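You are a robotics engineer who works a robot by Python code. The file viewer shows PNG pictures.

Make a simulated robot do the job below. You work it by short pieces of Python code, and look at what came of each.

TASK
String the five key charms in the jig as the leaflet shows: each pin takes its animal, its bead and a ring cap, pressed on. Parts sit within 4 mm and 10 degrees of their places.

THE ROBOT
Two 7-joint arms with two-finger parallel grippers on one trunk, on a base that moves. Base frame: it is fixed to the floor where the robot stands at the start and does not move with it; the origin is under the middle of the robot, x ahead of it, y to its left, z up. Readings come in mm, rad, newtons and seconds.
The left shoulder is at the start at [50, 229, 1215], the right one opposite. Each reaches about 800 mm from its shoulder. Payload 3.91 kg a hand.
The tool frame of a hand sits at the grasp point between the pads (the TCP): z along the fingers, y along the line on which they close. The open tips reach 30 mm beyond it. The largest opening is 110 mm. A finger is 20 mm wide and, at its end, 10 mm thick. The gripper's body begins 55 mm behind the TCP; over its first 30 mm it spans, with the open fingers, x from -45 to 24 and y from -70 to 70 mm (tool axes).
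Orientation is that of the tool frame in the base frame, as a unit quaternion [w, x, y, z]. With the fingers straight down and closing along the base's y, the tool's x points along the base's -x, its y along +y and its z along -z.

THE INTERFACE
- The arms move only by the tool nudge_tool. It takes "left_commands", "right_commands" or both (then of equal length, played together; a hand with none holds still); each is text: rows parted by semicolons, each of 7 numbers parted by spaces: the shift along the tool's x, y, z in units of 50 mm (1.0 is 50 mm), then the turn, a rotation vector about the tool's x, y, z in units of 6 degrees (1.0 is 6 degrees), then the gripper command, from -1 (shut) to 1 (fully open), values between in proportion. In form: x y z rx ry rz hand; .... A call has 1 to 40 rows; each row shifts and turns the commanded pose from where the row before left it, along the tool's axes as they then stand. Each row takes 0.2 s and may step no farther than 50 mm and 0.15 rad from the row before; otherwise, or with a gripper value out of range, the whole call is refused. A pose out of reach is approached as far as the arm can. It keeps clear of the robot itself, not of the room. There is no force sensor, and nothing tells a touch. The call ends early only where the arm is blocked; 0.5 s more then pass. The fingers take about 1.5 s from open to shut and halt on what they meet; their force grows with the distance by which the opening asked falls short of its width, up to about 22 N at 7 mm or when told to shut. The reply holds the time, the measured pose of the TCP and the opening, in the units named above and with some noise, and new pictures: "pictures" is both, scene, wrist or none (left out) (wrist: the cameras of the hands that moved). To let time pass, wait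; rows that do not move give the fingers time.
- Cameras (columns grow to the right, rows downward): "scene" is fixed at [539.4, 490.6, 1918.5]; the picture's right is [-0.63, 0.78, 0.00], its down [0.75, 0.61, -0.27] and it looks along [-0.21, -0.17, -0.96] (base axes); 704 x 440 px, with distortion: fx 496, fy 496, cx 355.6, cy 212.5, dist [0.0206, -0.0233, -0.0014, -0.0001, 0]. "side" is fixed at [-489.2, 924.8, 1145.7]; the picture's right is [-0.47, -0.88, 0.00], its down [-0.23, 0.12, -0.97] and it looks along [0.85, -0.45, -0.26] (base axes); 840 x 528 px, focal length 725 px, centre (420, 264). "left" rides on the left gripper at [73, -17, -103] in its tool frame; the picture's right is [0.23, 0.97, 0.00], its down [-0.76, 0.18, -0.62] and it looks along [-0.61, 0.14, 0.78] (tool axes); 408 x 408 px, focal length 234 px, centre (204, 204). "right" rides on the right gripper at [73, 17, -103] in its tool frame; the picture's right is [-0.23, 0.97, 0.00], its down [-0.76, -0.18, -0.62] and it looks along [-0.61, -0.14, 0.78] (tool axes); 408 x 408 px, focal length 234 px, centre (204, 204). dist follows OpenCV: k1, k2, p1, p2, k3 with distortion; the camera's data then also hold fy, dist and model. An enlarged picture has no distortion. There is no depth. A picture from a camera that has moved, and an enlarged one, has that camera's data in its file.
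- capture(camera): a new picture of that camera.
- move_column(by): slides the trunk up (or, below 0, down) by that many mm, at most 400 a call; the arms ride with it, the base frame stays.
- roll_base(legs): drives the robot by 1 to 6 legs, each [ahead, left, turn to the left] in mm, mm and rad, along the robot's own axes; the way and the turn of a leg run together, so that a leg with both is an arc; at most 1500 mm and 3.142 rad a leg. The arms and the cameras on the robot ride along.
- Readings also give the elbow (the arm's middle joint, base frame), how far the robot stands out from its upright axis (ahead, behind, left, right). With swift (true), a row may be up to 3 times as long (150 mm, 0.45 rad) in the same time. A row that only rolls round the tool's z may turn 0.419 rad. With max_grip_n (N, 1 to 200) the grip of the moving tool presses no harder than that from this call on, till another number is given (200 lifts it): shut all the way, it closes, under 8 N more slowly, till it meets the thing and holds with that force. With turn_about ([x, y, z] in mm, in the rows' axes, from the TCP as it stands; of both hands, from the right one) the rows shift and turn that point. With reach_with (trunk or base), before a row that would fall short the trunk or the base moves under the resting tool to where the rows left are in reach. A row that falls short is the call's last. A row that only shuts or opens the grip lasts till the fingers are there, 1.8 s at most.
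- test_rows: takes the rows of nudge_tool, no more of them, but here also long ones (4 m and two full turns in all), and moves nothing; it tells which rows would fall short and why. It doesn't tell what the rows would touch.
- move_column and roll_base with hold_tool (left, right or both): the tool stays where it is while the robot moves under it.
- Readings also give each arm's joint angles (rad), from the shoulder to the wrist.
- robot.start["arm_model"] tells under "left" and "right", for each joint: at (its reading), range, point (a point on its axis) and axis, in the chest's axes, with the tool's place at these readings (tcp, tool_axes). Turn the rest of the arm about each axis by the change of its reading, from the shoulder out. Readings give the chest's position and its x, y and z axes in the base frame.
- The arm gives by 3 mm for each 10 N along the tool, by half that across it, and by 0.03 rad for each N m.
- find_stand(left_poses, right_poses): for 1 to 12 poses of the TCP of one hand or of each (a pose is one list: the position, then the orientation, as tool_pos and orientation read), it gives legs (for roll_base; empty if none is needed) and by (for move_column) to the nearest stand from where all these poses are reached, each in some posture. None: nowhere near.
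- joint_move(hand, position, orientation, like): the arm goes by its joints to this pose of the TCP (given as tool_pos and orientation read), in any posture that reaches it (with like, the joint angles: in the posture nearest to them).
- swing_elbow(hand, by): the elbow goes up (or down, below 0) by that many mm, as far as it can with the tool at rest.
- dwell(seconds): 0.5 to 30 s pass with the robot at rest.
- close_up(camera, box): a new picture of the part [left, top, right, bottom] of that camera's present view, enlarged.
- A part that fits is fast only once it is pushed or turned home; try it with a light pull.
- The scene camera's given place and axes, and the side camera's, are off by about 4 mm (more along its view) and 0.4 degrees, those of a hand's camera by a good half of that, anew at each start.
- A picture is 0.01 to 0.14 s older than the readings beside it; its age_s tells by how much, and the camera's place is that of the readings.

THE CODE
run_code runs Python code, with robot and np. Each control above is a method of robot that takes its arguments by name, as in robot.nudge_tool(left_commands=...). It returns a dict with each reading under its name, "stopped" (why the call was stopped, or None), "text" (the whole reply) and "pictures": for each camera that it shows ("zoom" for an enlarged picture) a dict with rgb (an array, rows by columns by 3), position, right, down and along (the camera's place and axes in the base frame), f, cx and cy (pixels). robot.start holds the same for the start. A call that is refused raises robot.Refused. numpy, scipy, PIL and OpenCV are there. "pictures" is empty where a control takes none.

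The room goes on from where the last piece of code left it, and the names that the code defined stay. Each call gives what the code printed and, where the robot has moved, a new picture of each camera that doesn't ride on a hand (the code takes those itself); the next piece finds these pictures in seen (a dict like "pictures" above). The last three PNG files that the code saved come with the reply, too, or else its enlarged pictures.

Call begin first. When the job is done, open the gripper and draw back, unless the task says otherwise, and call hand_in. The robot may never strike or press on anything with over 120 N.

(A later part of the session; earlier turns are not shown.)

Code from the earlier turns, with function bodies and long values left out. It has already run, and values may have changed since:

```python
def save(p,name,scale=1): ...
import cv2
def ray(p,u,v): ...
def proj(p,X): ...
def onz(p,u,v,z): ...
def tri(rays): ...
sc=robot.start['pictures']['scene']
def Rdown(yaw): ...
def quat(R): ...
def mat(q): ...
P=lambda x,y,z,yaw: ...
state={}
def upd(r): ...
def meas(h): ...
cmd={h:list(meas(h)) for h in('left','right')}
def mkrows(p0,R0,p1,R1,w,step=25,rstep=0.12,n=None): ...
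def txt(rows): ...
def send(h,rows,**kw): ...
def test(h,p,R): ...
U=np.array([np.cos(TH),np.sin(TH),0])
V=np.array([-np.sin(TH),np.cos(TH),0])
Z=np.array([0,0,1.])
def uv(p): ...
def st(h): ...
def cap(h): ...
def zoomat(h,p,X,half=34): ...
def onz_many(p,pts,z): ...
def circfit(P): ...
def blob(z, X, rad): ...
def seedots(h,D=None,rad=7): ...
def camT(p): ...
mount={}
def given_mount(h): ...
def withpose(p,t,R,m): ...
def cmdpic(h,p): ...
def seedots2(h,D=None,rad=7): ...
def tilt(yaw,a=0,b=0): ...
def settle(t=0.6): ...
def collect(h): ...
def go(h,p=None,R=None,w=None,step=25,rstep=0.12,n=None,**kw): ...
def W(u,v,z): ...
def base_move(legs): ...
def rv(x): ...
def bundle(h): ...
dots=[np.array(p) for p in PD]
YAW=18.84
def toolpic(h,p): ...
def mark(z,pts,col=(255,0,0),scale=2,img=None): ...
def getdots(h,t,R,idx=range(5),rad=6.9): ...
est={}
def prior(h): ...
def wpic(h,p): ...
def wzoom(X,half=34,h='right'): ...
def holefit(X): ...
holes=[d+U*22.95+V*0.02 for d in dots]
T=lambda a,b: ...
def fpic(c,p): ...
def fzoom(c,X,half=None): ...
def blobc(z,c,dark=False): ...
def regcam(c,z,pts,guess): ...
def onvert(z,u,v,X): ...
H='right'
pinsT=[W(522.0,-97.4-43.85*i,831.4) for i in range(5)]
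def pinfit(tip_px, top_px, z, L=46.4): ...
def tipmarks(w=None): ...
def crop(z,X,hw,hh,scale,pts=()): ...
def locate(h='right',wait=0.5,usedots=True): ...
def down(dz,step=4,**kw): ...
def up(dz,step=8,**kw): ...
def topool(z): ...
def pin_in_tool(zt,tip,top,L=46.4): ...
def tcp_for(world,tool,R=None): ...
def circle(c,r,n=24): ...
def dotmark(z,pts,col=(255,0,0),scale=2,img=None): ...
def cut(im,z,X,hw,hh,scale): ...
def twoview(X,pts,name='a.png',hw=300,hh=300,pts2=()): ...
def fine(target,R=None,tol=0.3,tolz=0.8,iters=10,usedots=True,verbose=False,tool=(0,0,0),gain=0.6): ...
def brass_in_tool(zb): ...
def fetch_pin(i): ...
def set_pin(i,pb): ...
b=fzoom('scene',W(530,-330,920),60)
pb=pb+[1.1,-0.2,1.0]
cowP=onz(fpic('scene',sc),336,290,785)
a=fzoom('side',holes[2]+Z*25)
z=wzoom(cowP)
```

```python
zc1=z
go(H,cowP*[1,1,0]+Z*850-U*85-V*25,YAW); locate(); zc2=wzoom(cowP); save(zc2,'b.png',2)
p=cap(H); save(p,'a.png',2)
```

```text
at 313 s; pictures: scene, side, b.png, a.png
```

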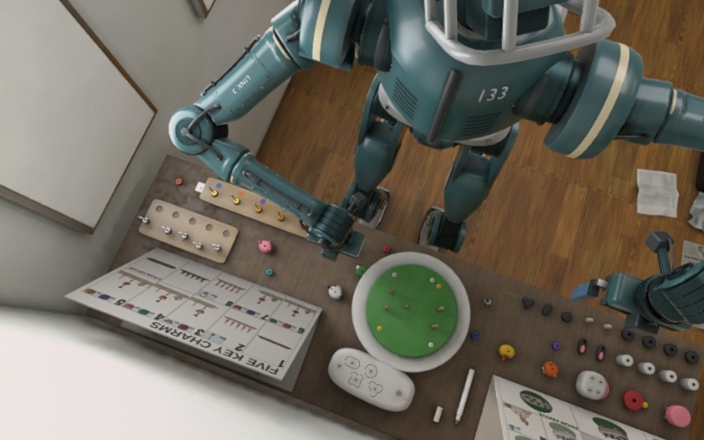

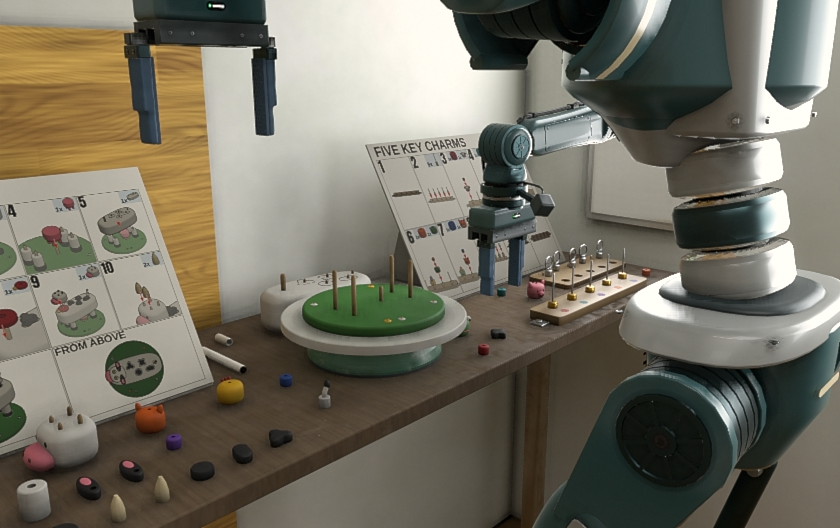

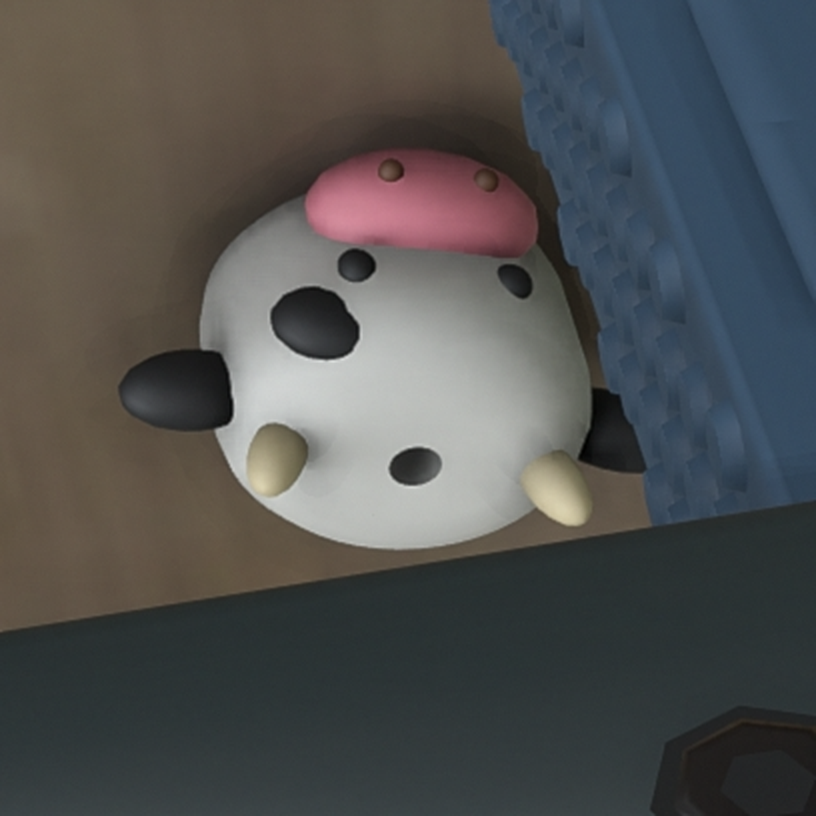

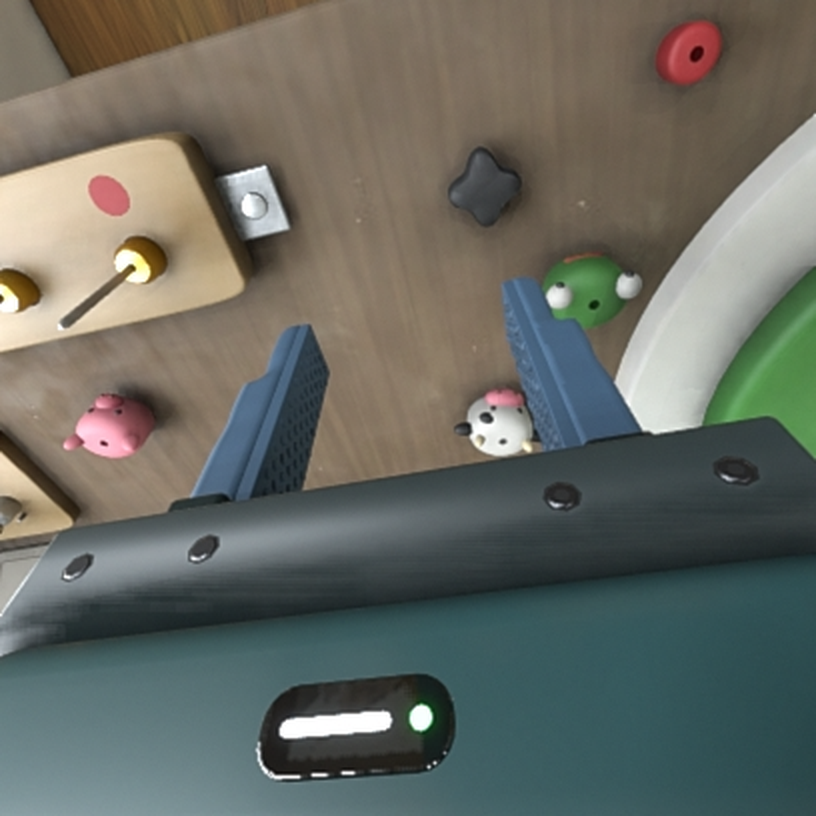

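```python
T2=lambda z1,z2,a,b: tri([ray(z1,a[0]/2,a[1]/2),ray(z2,b[0]/2,b[1]/2)])
F={}
for n,a,b in [('hole',(438,490),(415,466)),('n1',(415,180),(391,171)),('n2',(517,192),(486,181)),('e1',(373,271),(356,265)),('e2',(545,293),(515,281)),('ear',(131,424),(119,392)),('h1',(288,476),(276,460)),('h2',(589,511),(557,488)),('snL',(332,234),(306,203)),('snR',(582,260),(537,220))]:
    X,e=T2(zc1,zc2,a,b); F[n]=X; print(n,uv(X),uv(X-F['hole']),np.round(e[0],2))
ang=lambda d: np.degrees(np.arctan2(d[1],d[0]))
print('yaw of cow (back dir):',ang(F['hole']-(F['n1']+F['n2'])/2),ang(F['e2']-F['e1'])-90,ang(F['h2']-F['h1'])-90, ang(onz(zc1,738/2,491/2,F['ear'][2])-onz(zc1,131/2,424/2,F['ear'][2]))-90)
print(np.linalg.norm(onz(zc1,238/2,420/2,778)-onz(zc1,637/2,440/2,778)))
up(60)
b=fzoom('scene',W(520,220,780)); save(b,'a.png',1.5)
```

```text
hole [564.75 197.95 782.65] [0. 0. 0.] 0.18
n1 [546.04 200.38 766.5 ] [-18.71   2.43 -16.16] 0.22
n2 [548.72 208.07 766.69] [-16.03  10.12 -15.97] 0.22
e1 [550.   196.06 773.14] [-14.76  -1.89  -9.51] 0.22
e2 [554.83 208.86 772.95] [-9.92 10.91 -9.71] 0.22
ear [556.57 174.71 776.44] [ -8.18 -23.24  -6.21] 0.2
h1 [560.57 186.76 783.59] [ -4.18 -11.19   0.94] 0.26
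h2 [568.51 209.23 784.08] [ 3.76 11.28  1.42] 0.22
snL [549.4  192.93 764.55] [-15.35  -5.02 -18.1 ] 0.08
snR [556.37 212.22 763.68] [ -8.38  14.27 -18.98] 0.08
yaw of cow (back dir): -1.0634058402092028 -1.8863730970544168 -0.6653502998641159 -0.8511019430091409
31.76348607298216
at 315 s; pictures: scene, side, a.png
```

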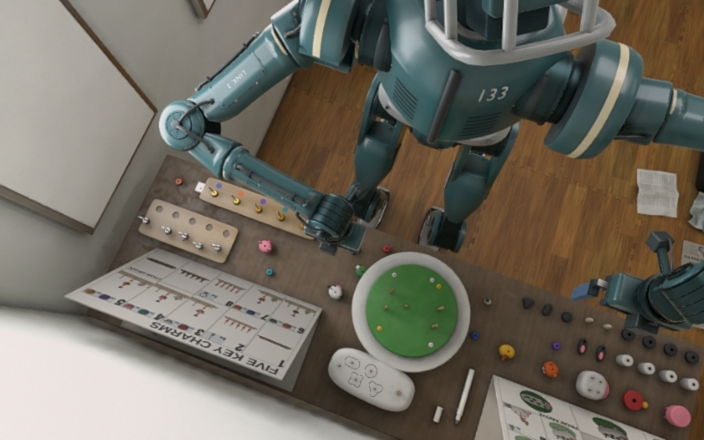

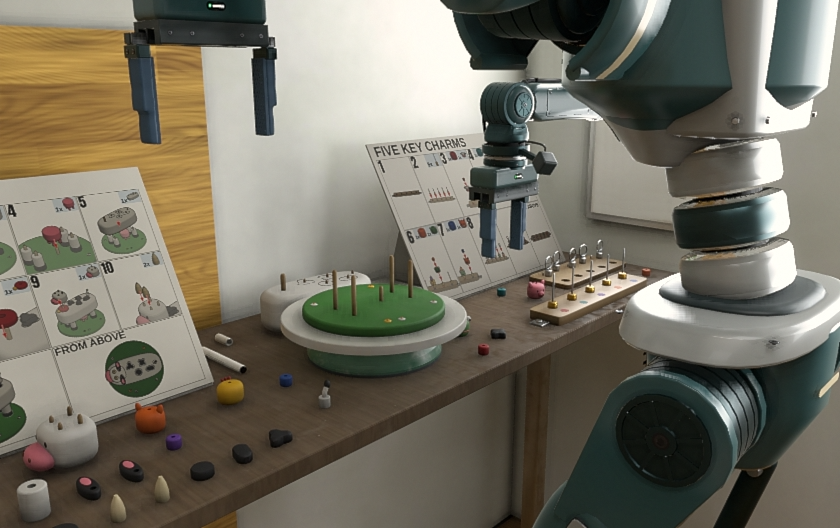

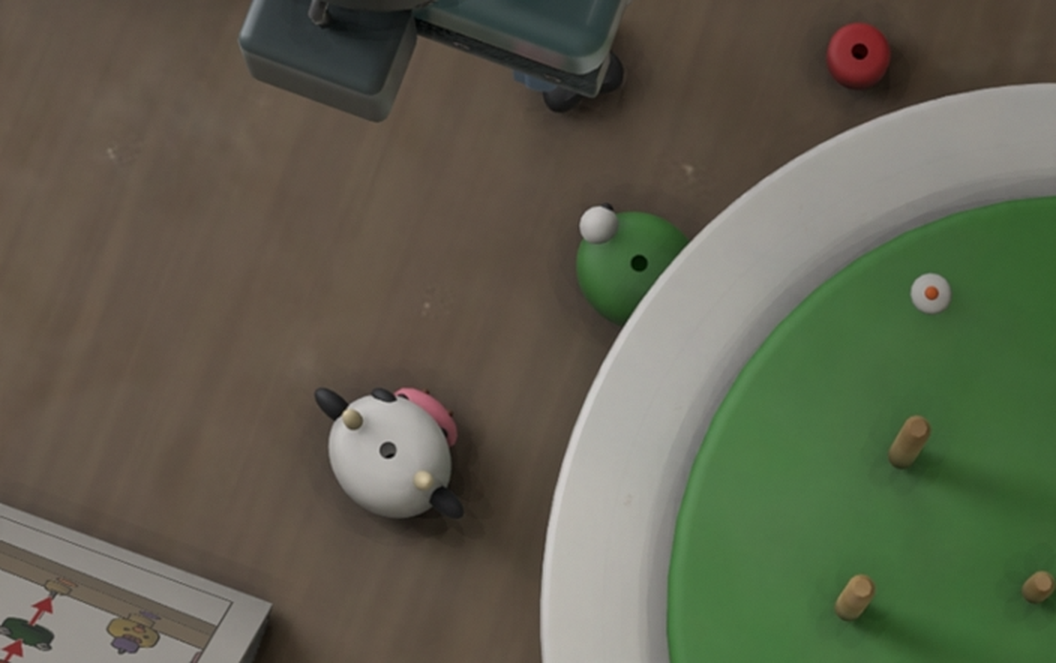

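```python
X,e=tri([ray(b,388/1.5,450/1.5),ray(zc1,219,245),ray(zc2,207.5,233)]); print(uv(X),e, uv(onz(b,388/1.5,450/1.5,785)))
rim=[onz(b,u/1.5,v/1.5,812) for u,v in[(543,600),(580,400),(690,243),(830,138),(1000,85)]]; pc,pr,_=circfit(np.array(rim)); print('plate',pc,pr)
cowP=X
go(H,cowP*[1,1,0]+Z*900,-46,w=46); locate(usedots=False); go(H,cowP*[1,1,0]+Z*835,-46,step=10); locate(usedots=False); st(H)
z=wzoom(cowP,44); save(dotmark(z,[cowP]+[p*[1,1,0]+Z*775 for p in tipmarks()]),'a.png')
```

```text
[561.79 197.81 786.73] [0.6052527102760469, 1.154235289292229, 0.6592917916276275] [561.16 197.27 785.  ]
plate [394.09 523.1 ] 128.64615385766803
right pos [469.3 367.  834.4] err [0.68 0.58 0.25] rot err deg [ 0.3   0.06 -0.12] w 45.6 elbow uv [ 416.13  -65.39 1059.6 ] q [0.981, 0.475, -1.412, 1.625, 1.045, -1.471, 2.255] chest [31.6, 317.0, 1218.2]
at 320 s; pictures: scene, side, a.png
```

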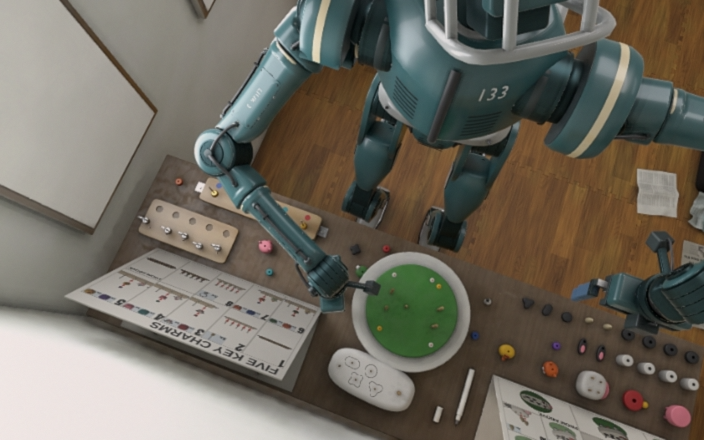

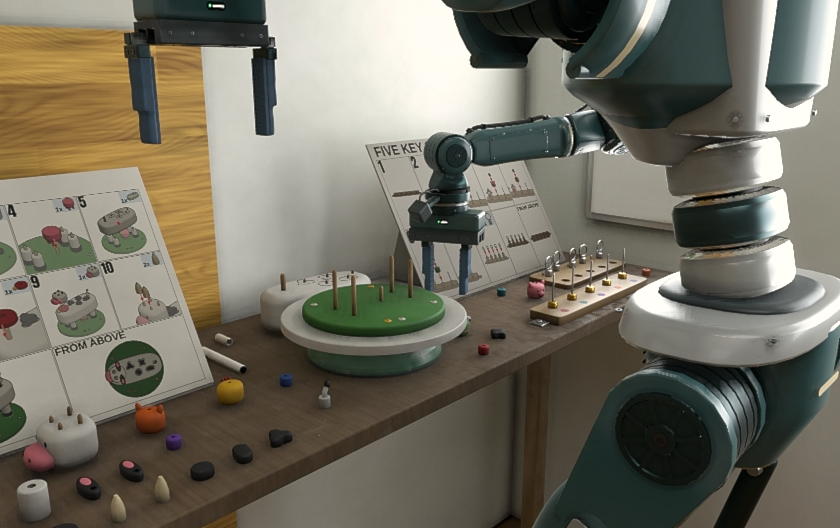

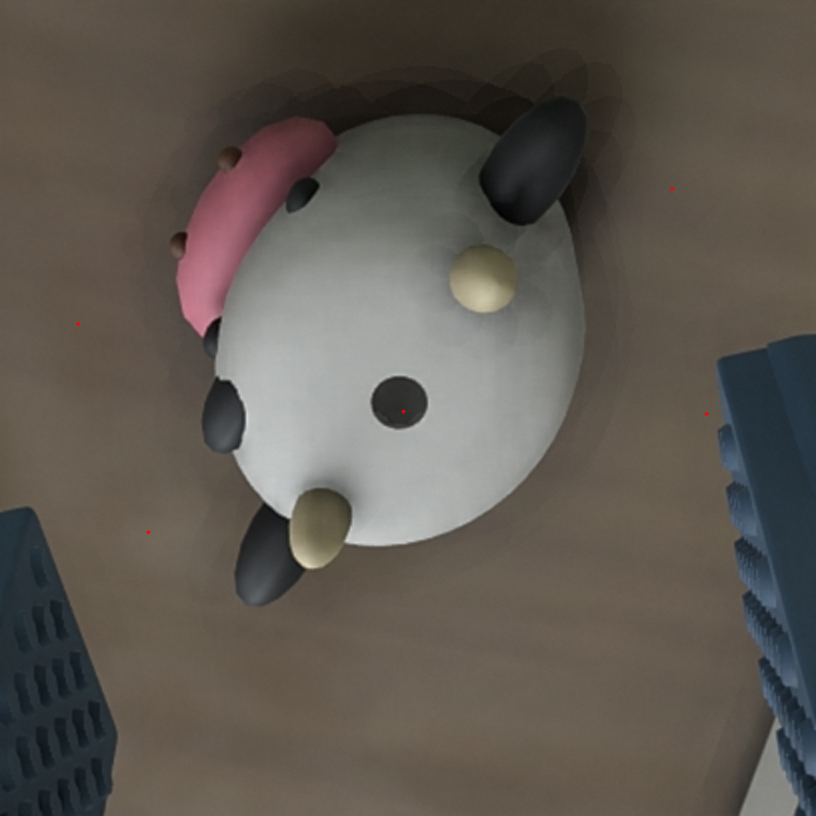

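```python
def findhole(z,X,r=2.0,search=3.0):
    # dark round hole near X (z fixed) -> centre pixel, radius
    g=cv2.GaussianBlur(z['rgb'].max(2).astype(np.float32),(0,0),0.8)
    an=np.linspace(0,2*np.pi,36,endpoint=False); D=np.c_[np.cos(an),np.sin(an),0*an]
    def samp(P):
        c=(proj(z,P)-0.5).astype(np.float32); return cv2.remap(g,c[:,:1],c[:,1:],cv2.INTER_LINEAR,borderMode=cv2.BORDER_REPLICATE)[:,0]
    best=None
    for dx in np.arange(-search,search+.01,0.2):
        for dy in np.arange(-search,search+.01,0.2):
            C=np.array(X)+[dx,dy,0]; d=samp(C+D*(r+0.45))-samp(C+D*(r-0.45)); s=np.percentile(d,25)+0.3*d.mean()
            if best is None or s>best[0]: best=(s,C)
    C=best[1]; pts=[]; rr=np.linspace(r-0.7,r+0.7,43)
    for d in D:
        v=samp(C+np.outer(rr,d)); k=np.argmax(np.convolve(np.gradient(v),np.ones(5),'same')); pts.append(C+rr[k]*d)
    cc,rad,s=circfit(np.array(pts)); return np.array([*cc,X[2]]),rad,s,best[0]
TOPA=786.0
X,rad,s,sc_=findhole(z,cowP*[1,1,0]+Z*TOPA); print(uv(X),rad,s,sc_)
go(H,X*[1,1,0]+Z*808,step=5); locate(usedots=False); go(H,X*[1,1,0]+Z*800.8,step=3); locate(usedots=False); zg=est[H][0][2]; print(uv(est[H][0]))
def tz(X=(0,0,18),half=40): return toolpic(H,zoomat(H,toolpic(H,cap(H)),np.array(X,float),half))
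z1=tz()
go(H,w=0,max_grip_n=10); settle(1); print(state['right_gripper_width']); z2=tz()
up(10,step=3); up(50); locate(usedots=False); z3=tz()
for q in(z1,z2,z3): print(findhole(q,np.array([0,0,zg-TOPA])))
save(np.hstack([z1['rgb'],z2['rgb'],z3['rgb']]),'a.png')
```

```text
[561.42 198.11 786.  ] 2.1393858052057704 0.02267674279454538 152.49515
[561.95 197.68 800.6 ]
30.2
(array([ 0.89, -0.37, 14.6 ]), np.float64(2.15028699686973), np.float64(0.015548039034549337), np.float32(130.81262))
(array([ 0.96,  0.66, 14.6 ]), np.float64(2.14233707051781), np.float64(0.015750965714439676), np.float32(126.97074))
(array([ 0.96,  0.67, 14.6 ]), np.float64(2.135968262087635), np.float64(0.015765986131078002), np.float32(147.49808))
at 330 s; pictures: scene, side, a.png
```

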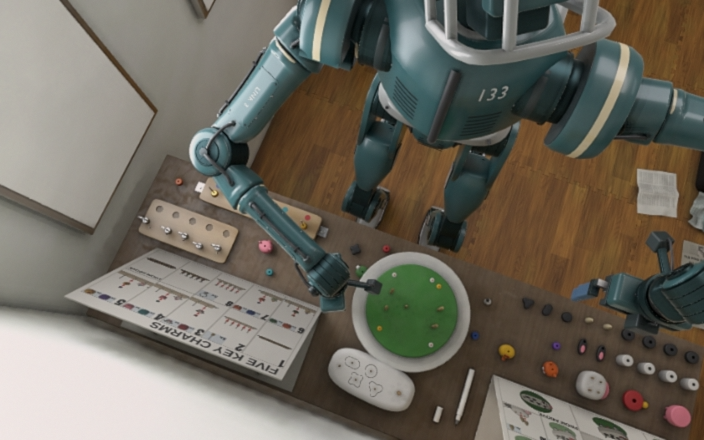

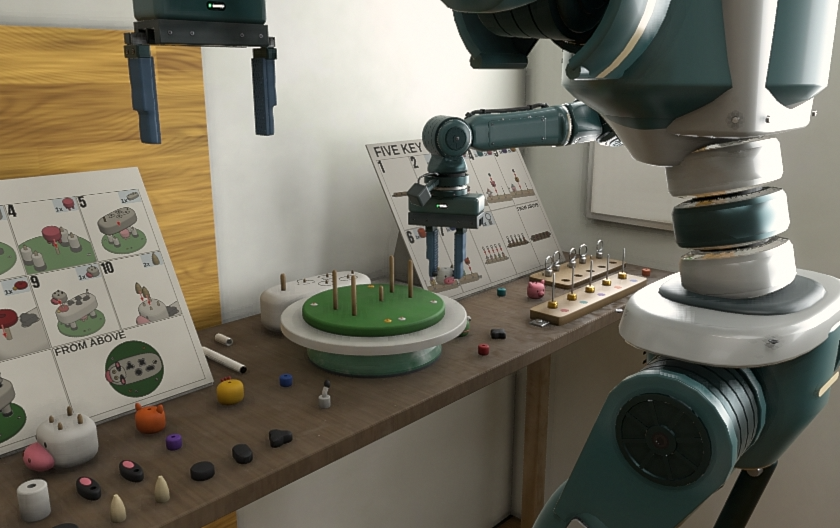

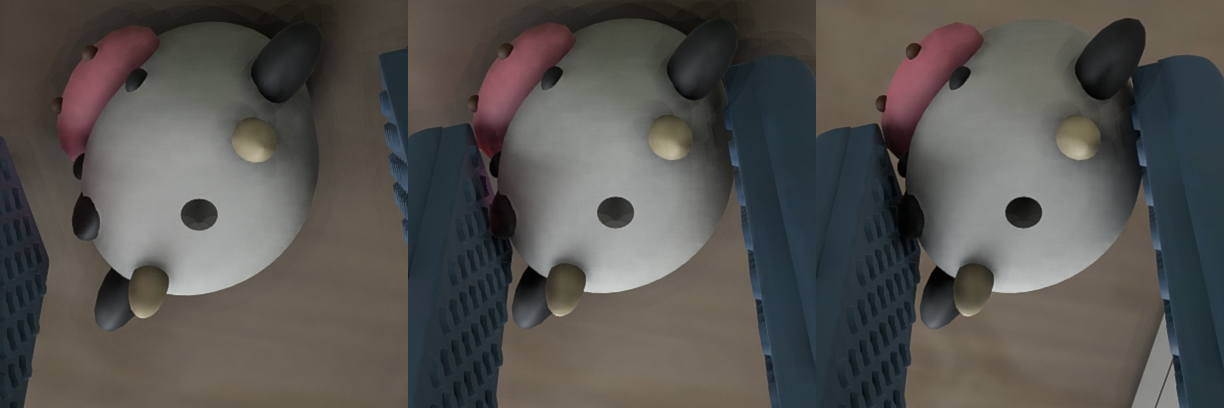

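```python
TIPZ=832.75
tips=[h_*[1,1,0]+Z*TIPZ for h_ in holes]
ht=np.array([0.96,0.67,14.6]); hb=ht+[0,0,26]
Rp=Rdown(-26.2)
go(H,cmd[H][0]*[1,1,0]+Z*915); go(H,tcp_for(tips[0]+Z*40,hb,Rp),Rp); print(locate()[2:]); go(H,tcp_for(tips[0]+Z*36,hb,Rp),Rp,step=3); print(locate()[2:])
def show(X,pts,pts2=(),name='a.png',hs=4,half=44,hh=400,hw=330):
    z=wzoom(X,half); a=fzoom('side',X)
    i1=dotmark(z,pts2,(0,255,0),2,dotmark(z,pts,scale=2)); i2=dotmark(a,pts2,(0,255,0),hs,dotmark(a,pts,scale=hs))
    save(np.hstack([cut(i1,z,X,hw,hh,2),cut(i2,a,X,hw,hh,hs)]),name); return z,a
def T(x): t,R=est[H][:2]; return t+R@np.array(x,float)
z,a=show(tips[0]+Z*30,[T(ht),T(hb)]+circle(T(ht),2.15,8),[tips[0]],hs=3)
```

```text
(4, 4.4)
(4, 1.1)
at 334 s; pictures: scene, side, a.png
```

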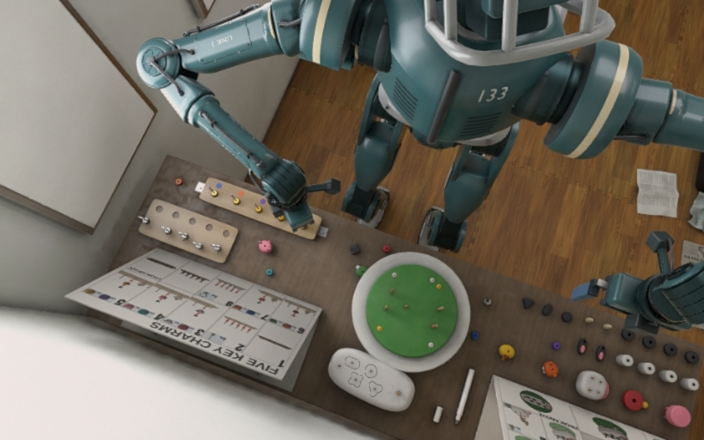

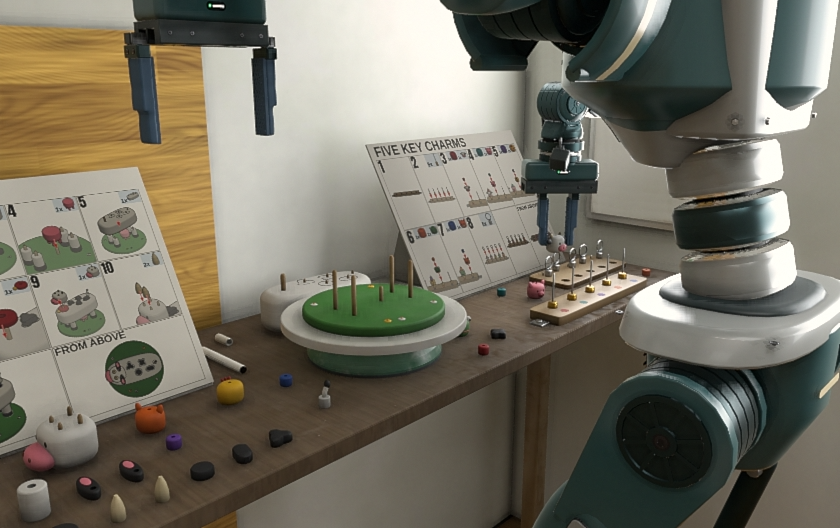

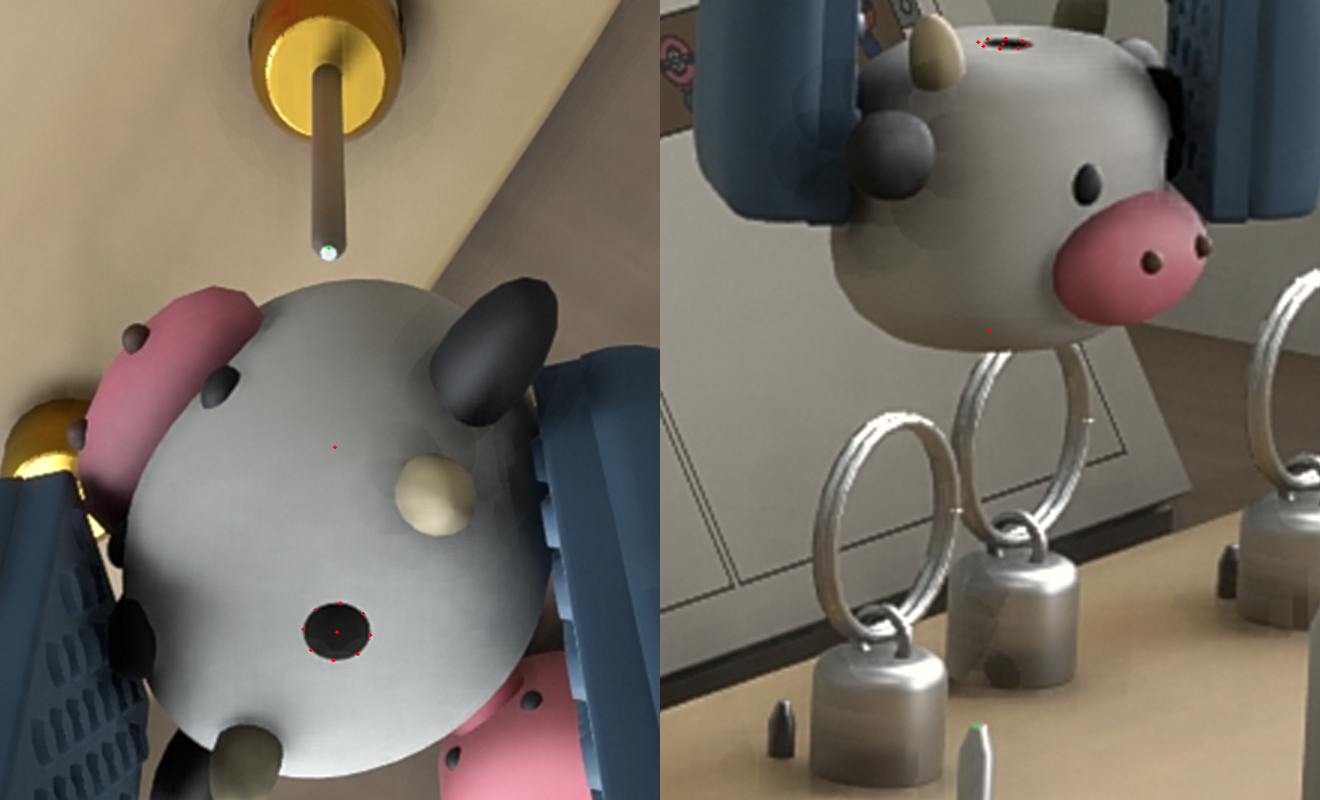

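```python
def findtip(X,z=None):
    z=z or wzoom(X); c=proj(z,X); s=z['f']/np.linalg.norm(X-z['position'])
    im=cv2.GaussianBlur(z['rgb'].astype(np.float32),(0,0),0.3*s); b=im[...,2]-0.4*im[...,0]
    dog=b-cv2.GaussianBlur(b,(0,0),1.0*s)
    yy,xx=np.mgrid[:408,:408]; m=np.hypot(xx-c[0],yy-c[1])<2.2*s
    k=np.argmax(np.where(m,dog,-1e9)); y,x=divmod(k,408)
    wgt=np.clip(dog-0.5*dog[y,x],0,None)*(np.hypot(xx-x,yy-y)<1.0*s)
    u,v=(wgt*xx).sum()/wgt.sum()+0.5,(wgt*yy).sum()/wgt.sum()+0.5
    return onz(z,u,v,X[2]),float(dog[y,x]),z
X,q,_=findtip(tips[0]); print(uv(X-tips[0]),q); tips[0]=X
def holenow(ht,r=2.15):
    q=findhole(tz(),np.array(ht),r=r,search=2); return q[0],round(q[1],2),round(q[2],3)
go(H,tcp_for(tips[0]+Z*8,hb,Rp),Rp,step=5); locate(); go(H,tcp_for(tips[0]+Z*3,hb,Rp),step=2)
print(fine(tips[0]+Z*2.5,tool=hb,tol=0.5,iters=8,verbose=True))
a1=fzoom('side',tips[0])
for k in range(2):
    down(5,step=1); locate(); print(uv(T(hb)-tips[0]),holenow(ht))
a2=fzoom('side',tips[0])
save(np.hstack([cut(dotmark(a,[tips[0]],scale=3),a,tips[0],300,350,3) for a in(a1,a2)]),'a.png')
```

```text
[ 0.24 -0.46  0.  ] 69.6451644897461
  fine [[-0.1, -0.18, -0.33]]
(array([-0.1 , -0.18, -0.33]), 3)
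[ 0.28 -0.02 -1.78] (array([ 0.98,  0.69, 14.6 ]), np.float64(2.13), np.float64(0.016))
[-0.2   0.44 -6.05] (array([ 0.99,  0.69, 14.6 ]), np.float64(2.13), np.float64(0.015))
at 341 s; pictures: scene, side, a.png
```

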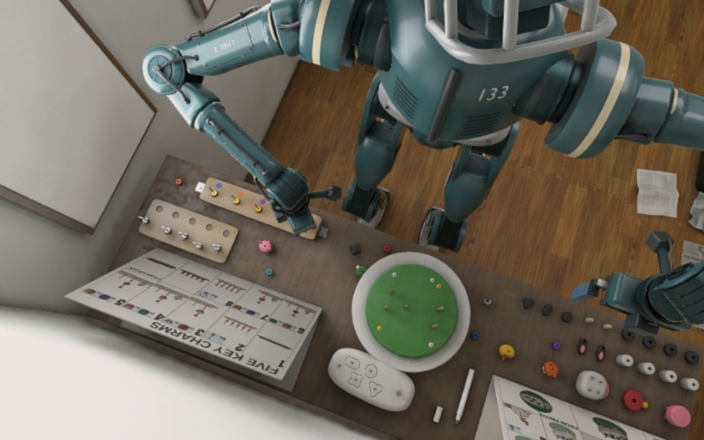

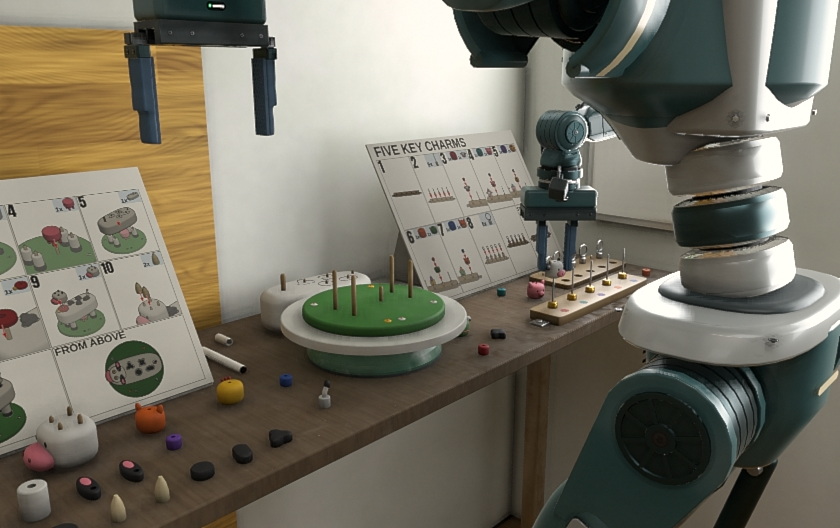

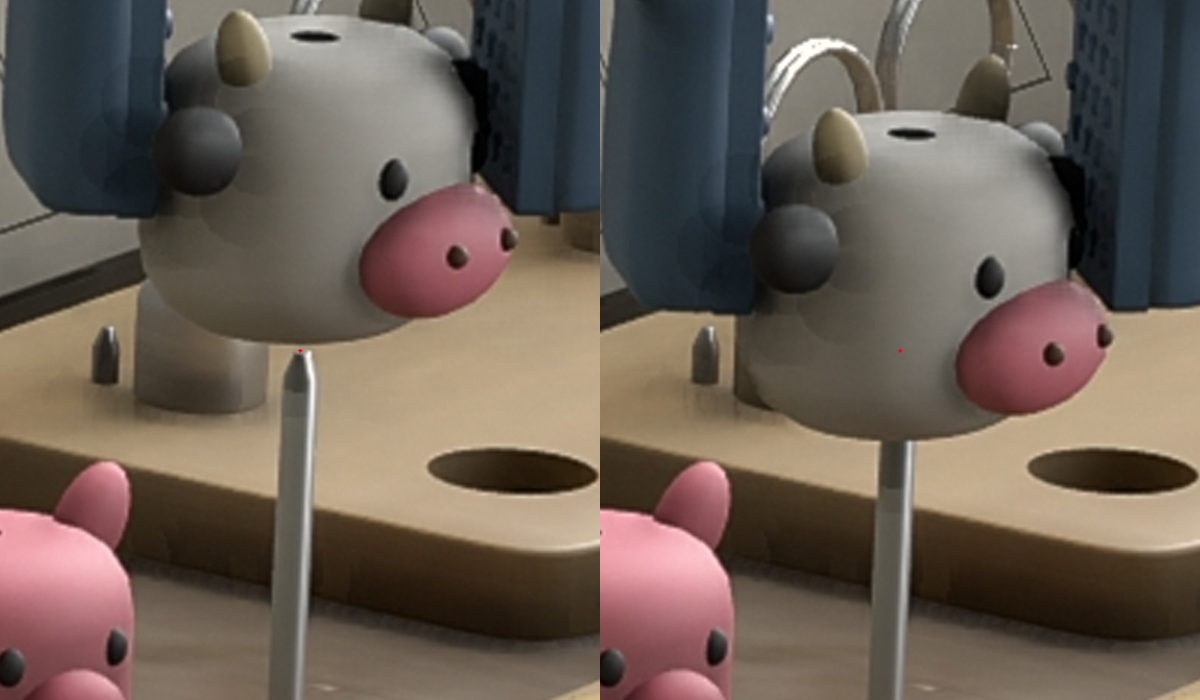

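```python
BRASS=786.3
def slide(i,hb,ht,zend,r=2.15,stepz=9):
    while True:
        B=T(hb); rem=B[2]-zend
        if rem<0.7: break
        e=(tips[i]-B)*[1,1,0]*0.5; e=np.clip(e,-0.6,0.6)
        go(H,cmd[H][0]+e-Z*min(rem,stepz if rem>stepz+2 else max(rem-2,0) if rem>4 else rem),step=1.5); locate()
        hn=holenow(ht,r); print('  ',uv(T(hb)-tips[i]*[1,1,0]),hn[0][:2]-ht[:2],hn[1:])
        if hn[2]<0.08 and np.linalg.norm(hn[0]-ht)>1.2: print('part moved in the fingers'); return False
    return True
ok=slide(0,hb,ht,BRASS+0.5)
if ok:
    go(H,w=41); settle(0.6); up(20,step=3); up(40); locate()
    z,a=show(holes[0]+Z*30,[tips[0]],[holes[0]*[1,1,0]+Z*(BRASS+26)],hs=3)
```

```text
[ -0.2    0.28 817.22] [0.03 0.03] (np.float64(2.13), np.float64(0.017))
   [ -0.18   0.35 807.26] [0.04 0.02] (np.float64(2.13), np.float64(0.014))
   [  0.15   0.09 798.66] [-0.01 -0.01] (np.float64(2.19), np.float64(0.192))
   [  0.21  -0.12 789.27] [0.01 0.03] (np.float64(2.18), np.float64(0.296))
   [  0.07   0.37 786.76] [0.21 0.07] (np.float64(2.04), np.float64(0.333))
at 356 s; pictures: scene, side, a.png
```

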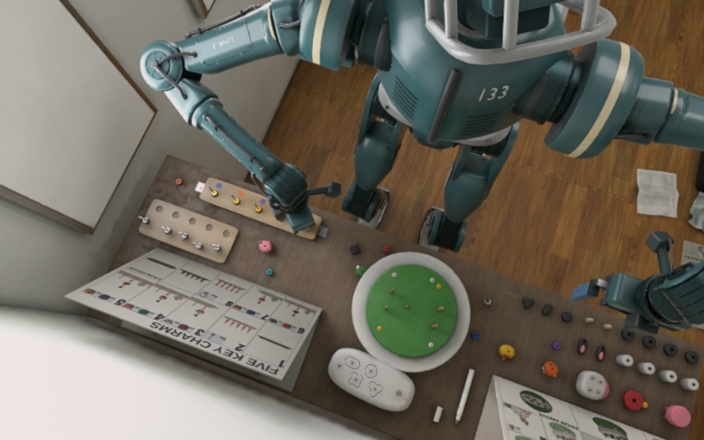

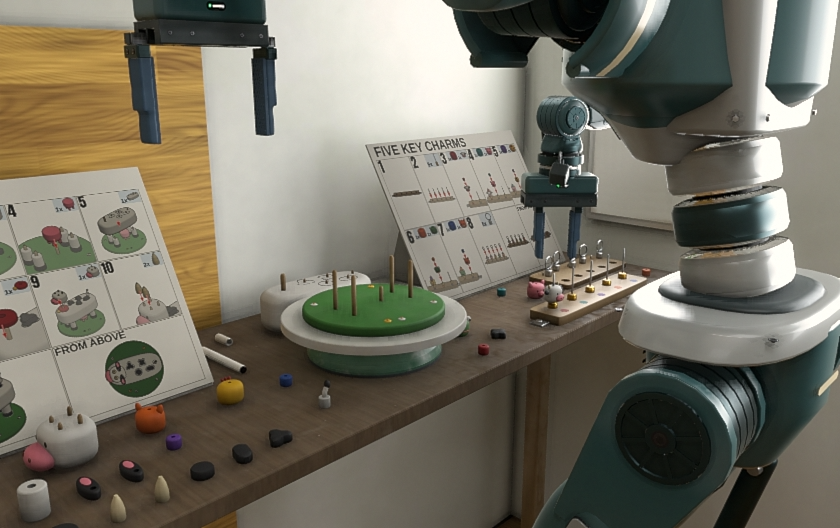

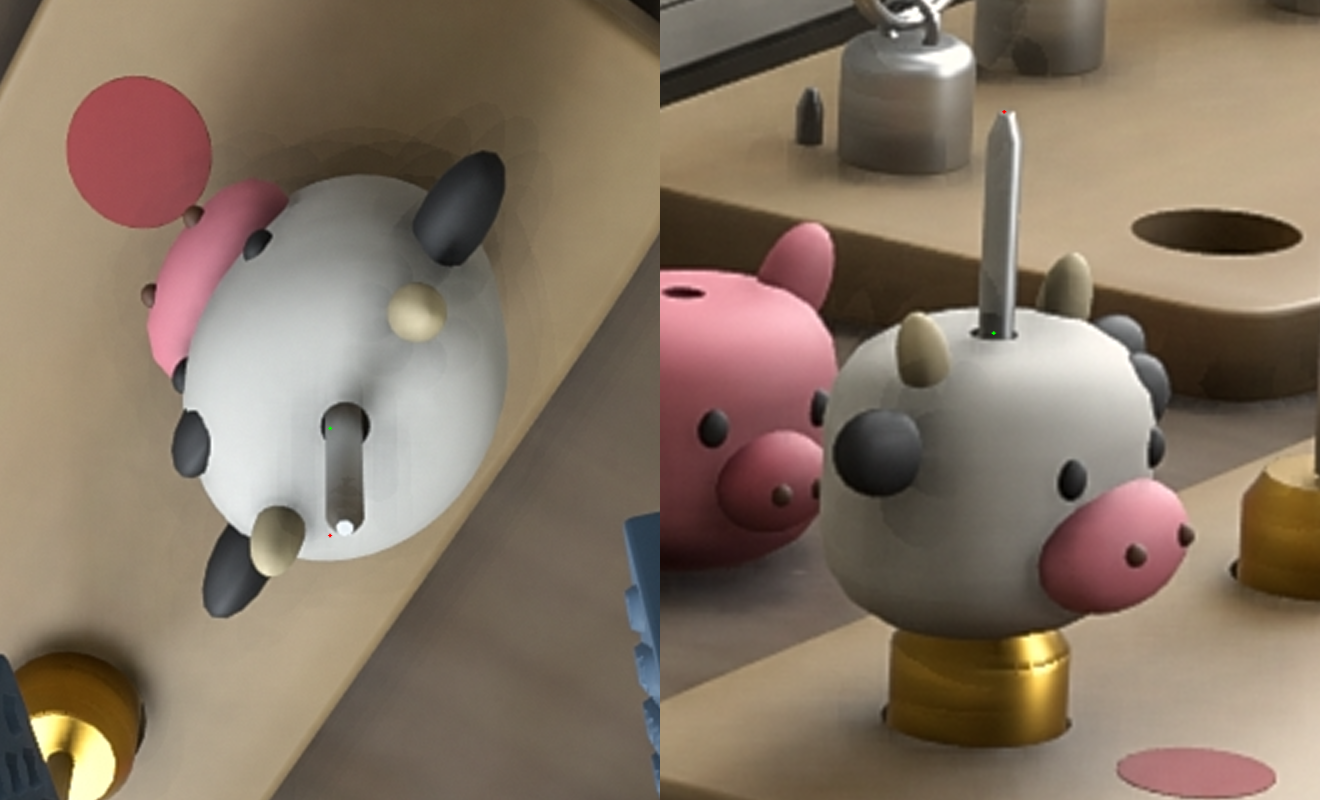

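```python
print(est[H][2:],uv(est[H][0]))
for k in range(2):
    locate(); print(est[H][2:],uv(est[H][0]),uv(findtip(tips[0])[0]-tips[0]), list(getdots(H,*est[H][:2]).keys()))
p=wpic(H,cap(H)); save(dotmark(p,dots),'a.png')
def px2(z,X,u,v,hw=330,hh=400,scale=2):
    c=(proj(z,np.array(X,float))*scale).astype(int); Wd=z['rgb'].shape[1]*scale; Hd=z['rgb'].shape[0]*scale
    x0=int(np.clip(c[0]-hw,0,max(0,Wd-2*hw))); y0=int(np.clip(c[1]-hh,0,max(0,Hd-2*hh)))
    return (u+x0)/scale,(v+y0)/scale
X=holes[0]+Z*30
print('cow yaw',ang(onz(z,*px2(z,X,417,312),813.5)-onz(z,*px2(z,X,277,541),813.5))-90, ang(onz(z,*px2(z,X,192,215),796)-onz(z,*px2(z,X,149,295),796))-90)
```

```text
(0, 0.0) [442.51  70.87 888.89]
(0, 0.0) [442.51  70.87 888.89] [0.72 1.   0.  ] []
(0, 0.0) [442.51  70.87 888.89] [0.76 0.99 0.  ] []
cow yaw 20.25477235481671 20.00956099021117
at 357 s; pictures: scene, side, a.png
```

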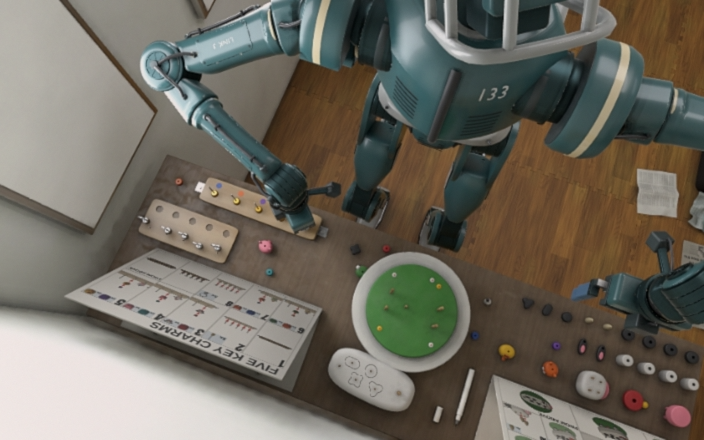

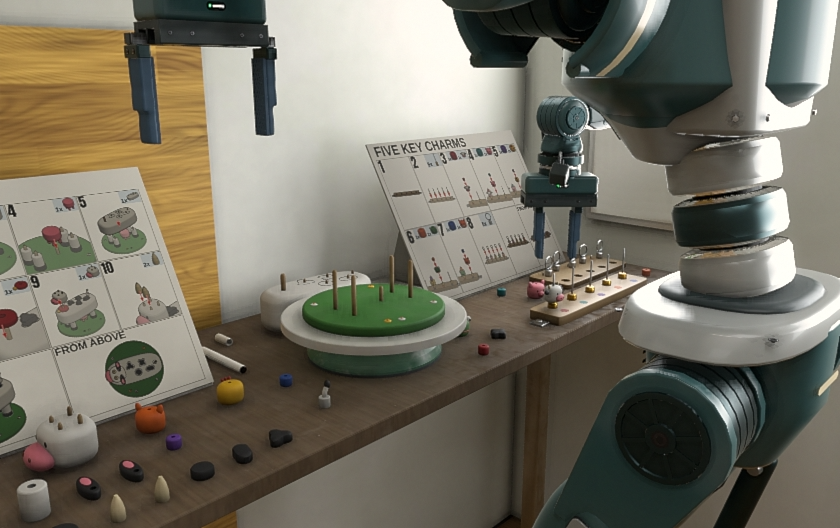

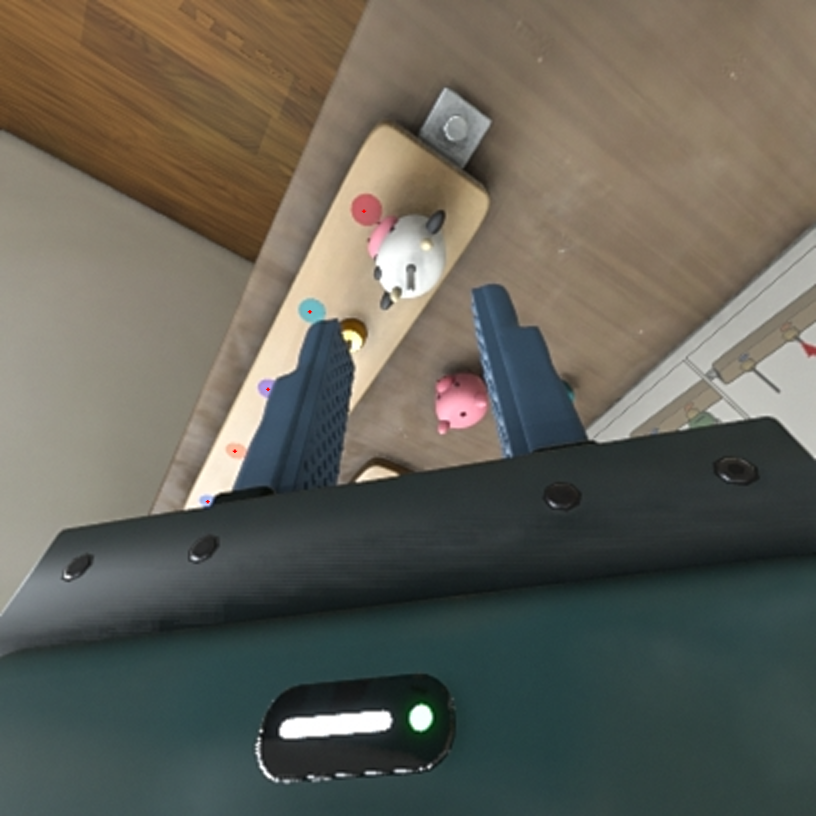

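```python
rng=np.random.default_rng(0)
def ransac_circ(P,r,tol=0.2):
    P=np.asarray(P)[:,:2]; best=(0,None)
    for it in range(150):
        a,b=P[rng.integers(len(P),size=2)]; d=np.linalg.norm(a-b)
        if d<r*0.7 or d>1.9*r: continue
        m=(a+b)/2; n=np.array([a[1]-b[1],b[0]-a[0]])/d*np.sqrt(r*r-d*d/4)
        for c in(m+n,m-n):
            k=np.abs(np.linalg.norm(P-c,axis=1)-r)<tol
            if k.sum()>best[0]: best=(k.sum(),k)
    if best[1] is None: return None
    cc,rad,s=circfit(P[best[1]]); a=np.arctan2(*(P[best[1]]-cc).T[::-1]); cover=len(set((a/np.pi*18).round().astype(int)%36))/36
    return cc,rad,s,cover
def getdots(h,t,R,idx=range(5),rad=6.88):
    p=withpose(cap(h),t,R,mount[h]); obs={}
    for i in idx:
        X=dots[i]; c=proj(p,X)
        if (X-p['position'])@p['along']<20 or not(16<c[0]<392 and 16<c[1]<235): continue
        z=withpose(zoomat(h,p,X),t,R,mount[h]); ct=blob(z,X,rad)
        if ct is None or len(ct)<30: continue
        f=ransac_circ(onz_many(z,ct,X[2]),rad)
        if f is None: continue
        cc,r,s,cover=f
        if cover<0.62 or abs(r-rad)>0.3 or np.linalg.norm(cc-X[:2])>5: continue
        d=np.array([*cc,X[2]])-z['position']; obs[i]=np.array([d@z['right'],d@z['down']])/(d@z['along'])
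    return obs
locate(); print(est[H][2:],uv(est[H][0]),uv(findtip(tips[0])[0]-tips[0]))
a=fpic('side',robot.close_up(camera='side',box=[290,230,530,380])['pictures']['zoom']); b=fpic('scene',robot.close_up(camera='scene',box=[300,225,490,345])['pictures']['zoom'])
save(a,'a.png',1.5); save(b,'b.png',1.5)
g=fzoom('side',est[H][0]+Z*80,70); save(dotmark(g,[T([x,0,zz]) for x in(-80,-60,-45,72) for zz in(-55,-85,-105,-130)],scale=1),'c.png')
```

```text
(3, 3.5) [441.71  69.74 888.51] [-0.16  0.02  0.  ]
at 357 s; pictures: scene, side, a.png, b.png, c.png
```

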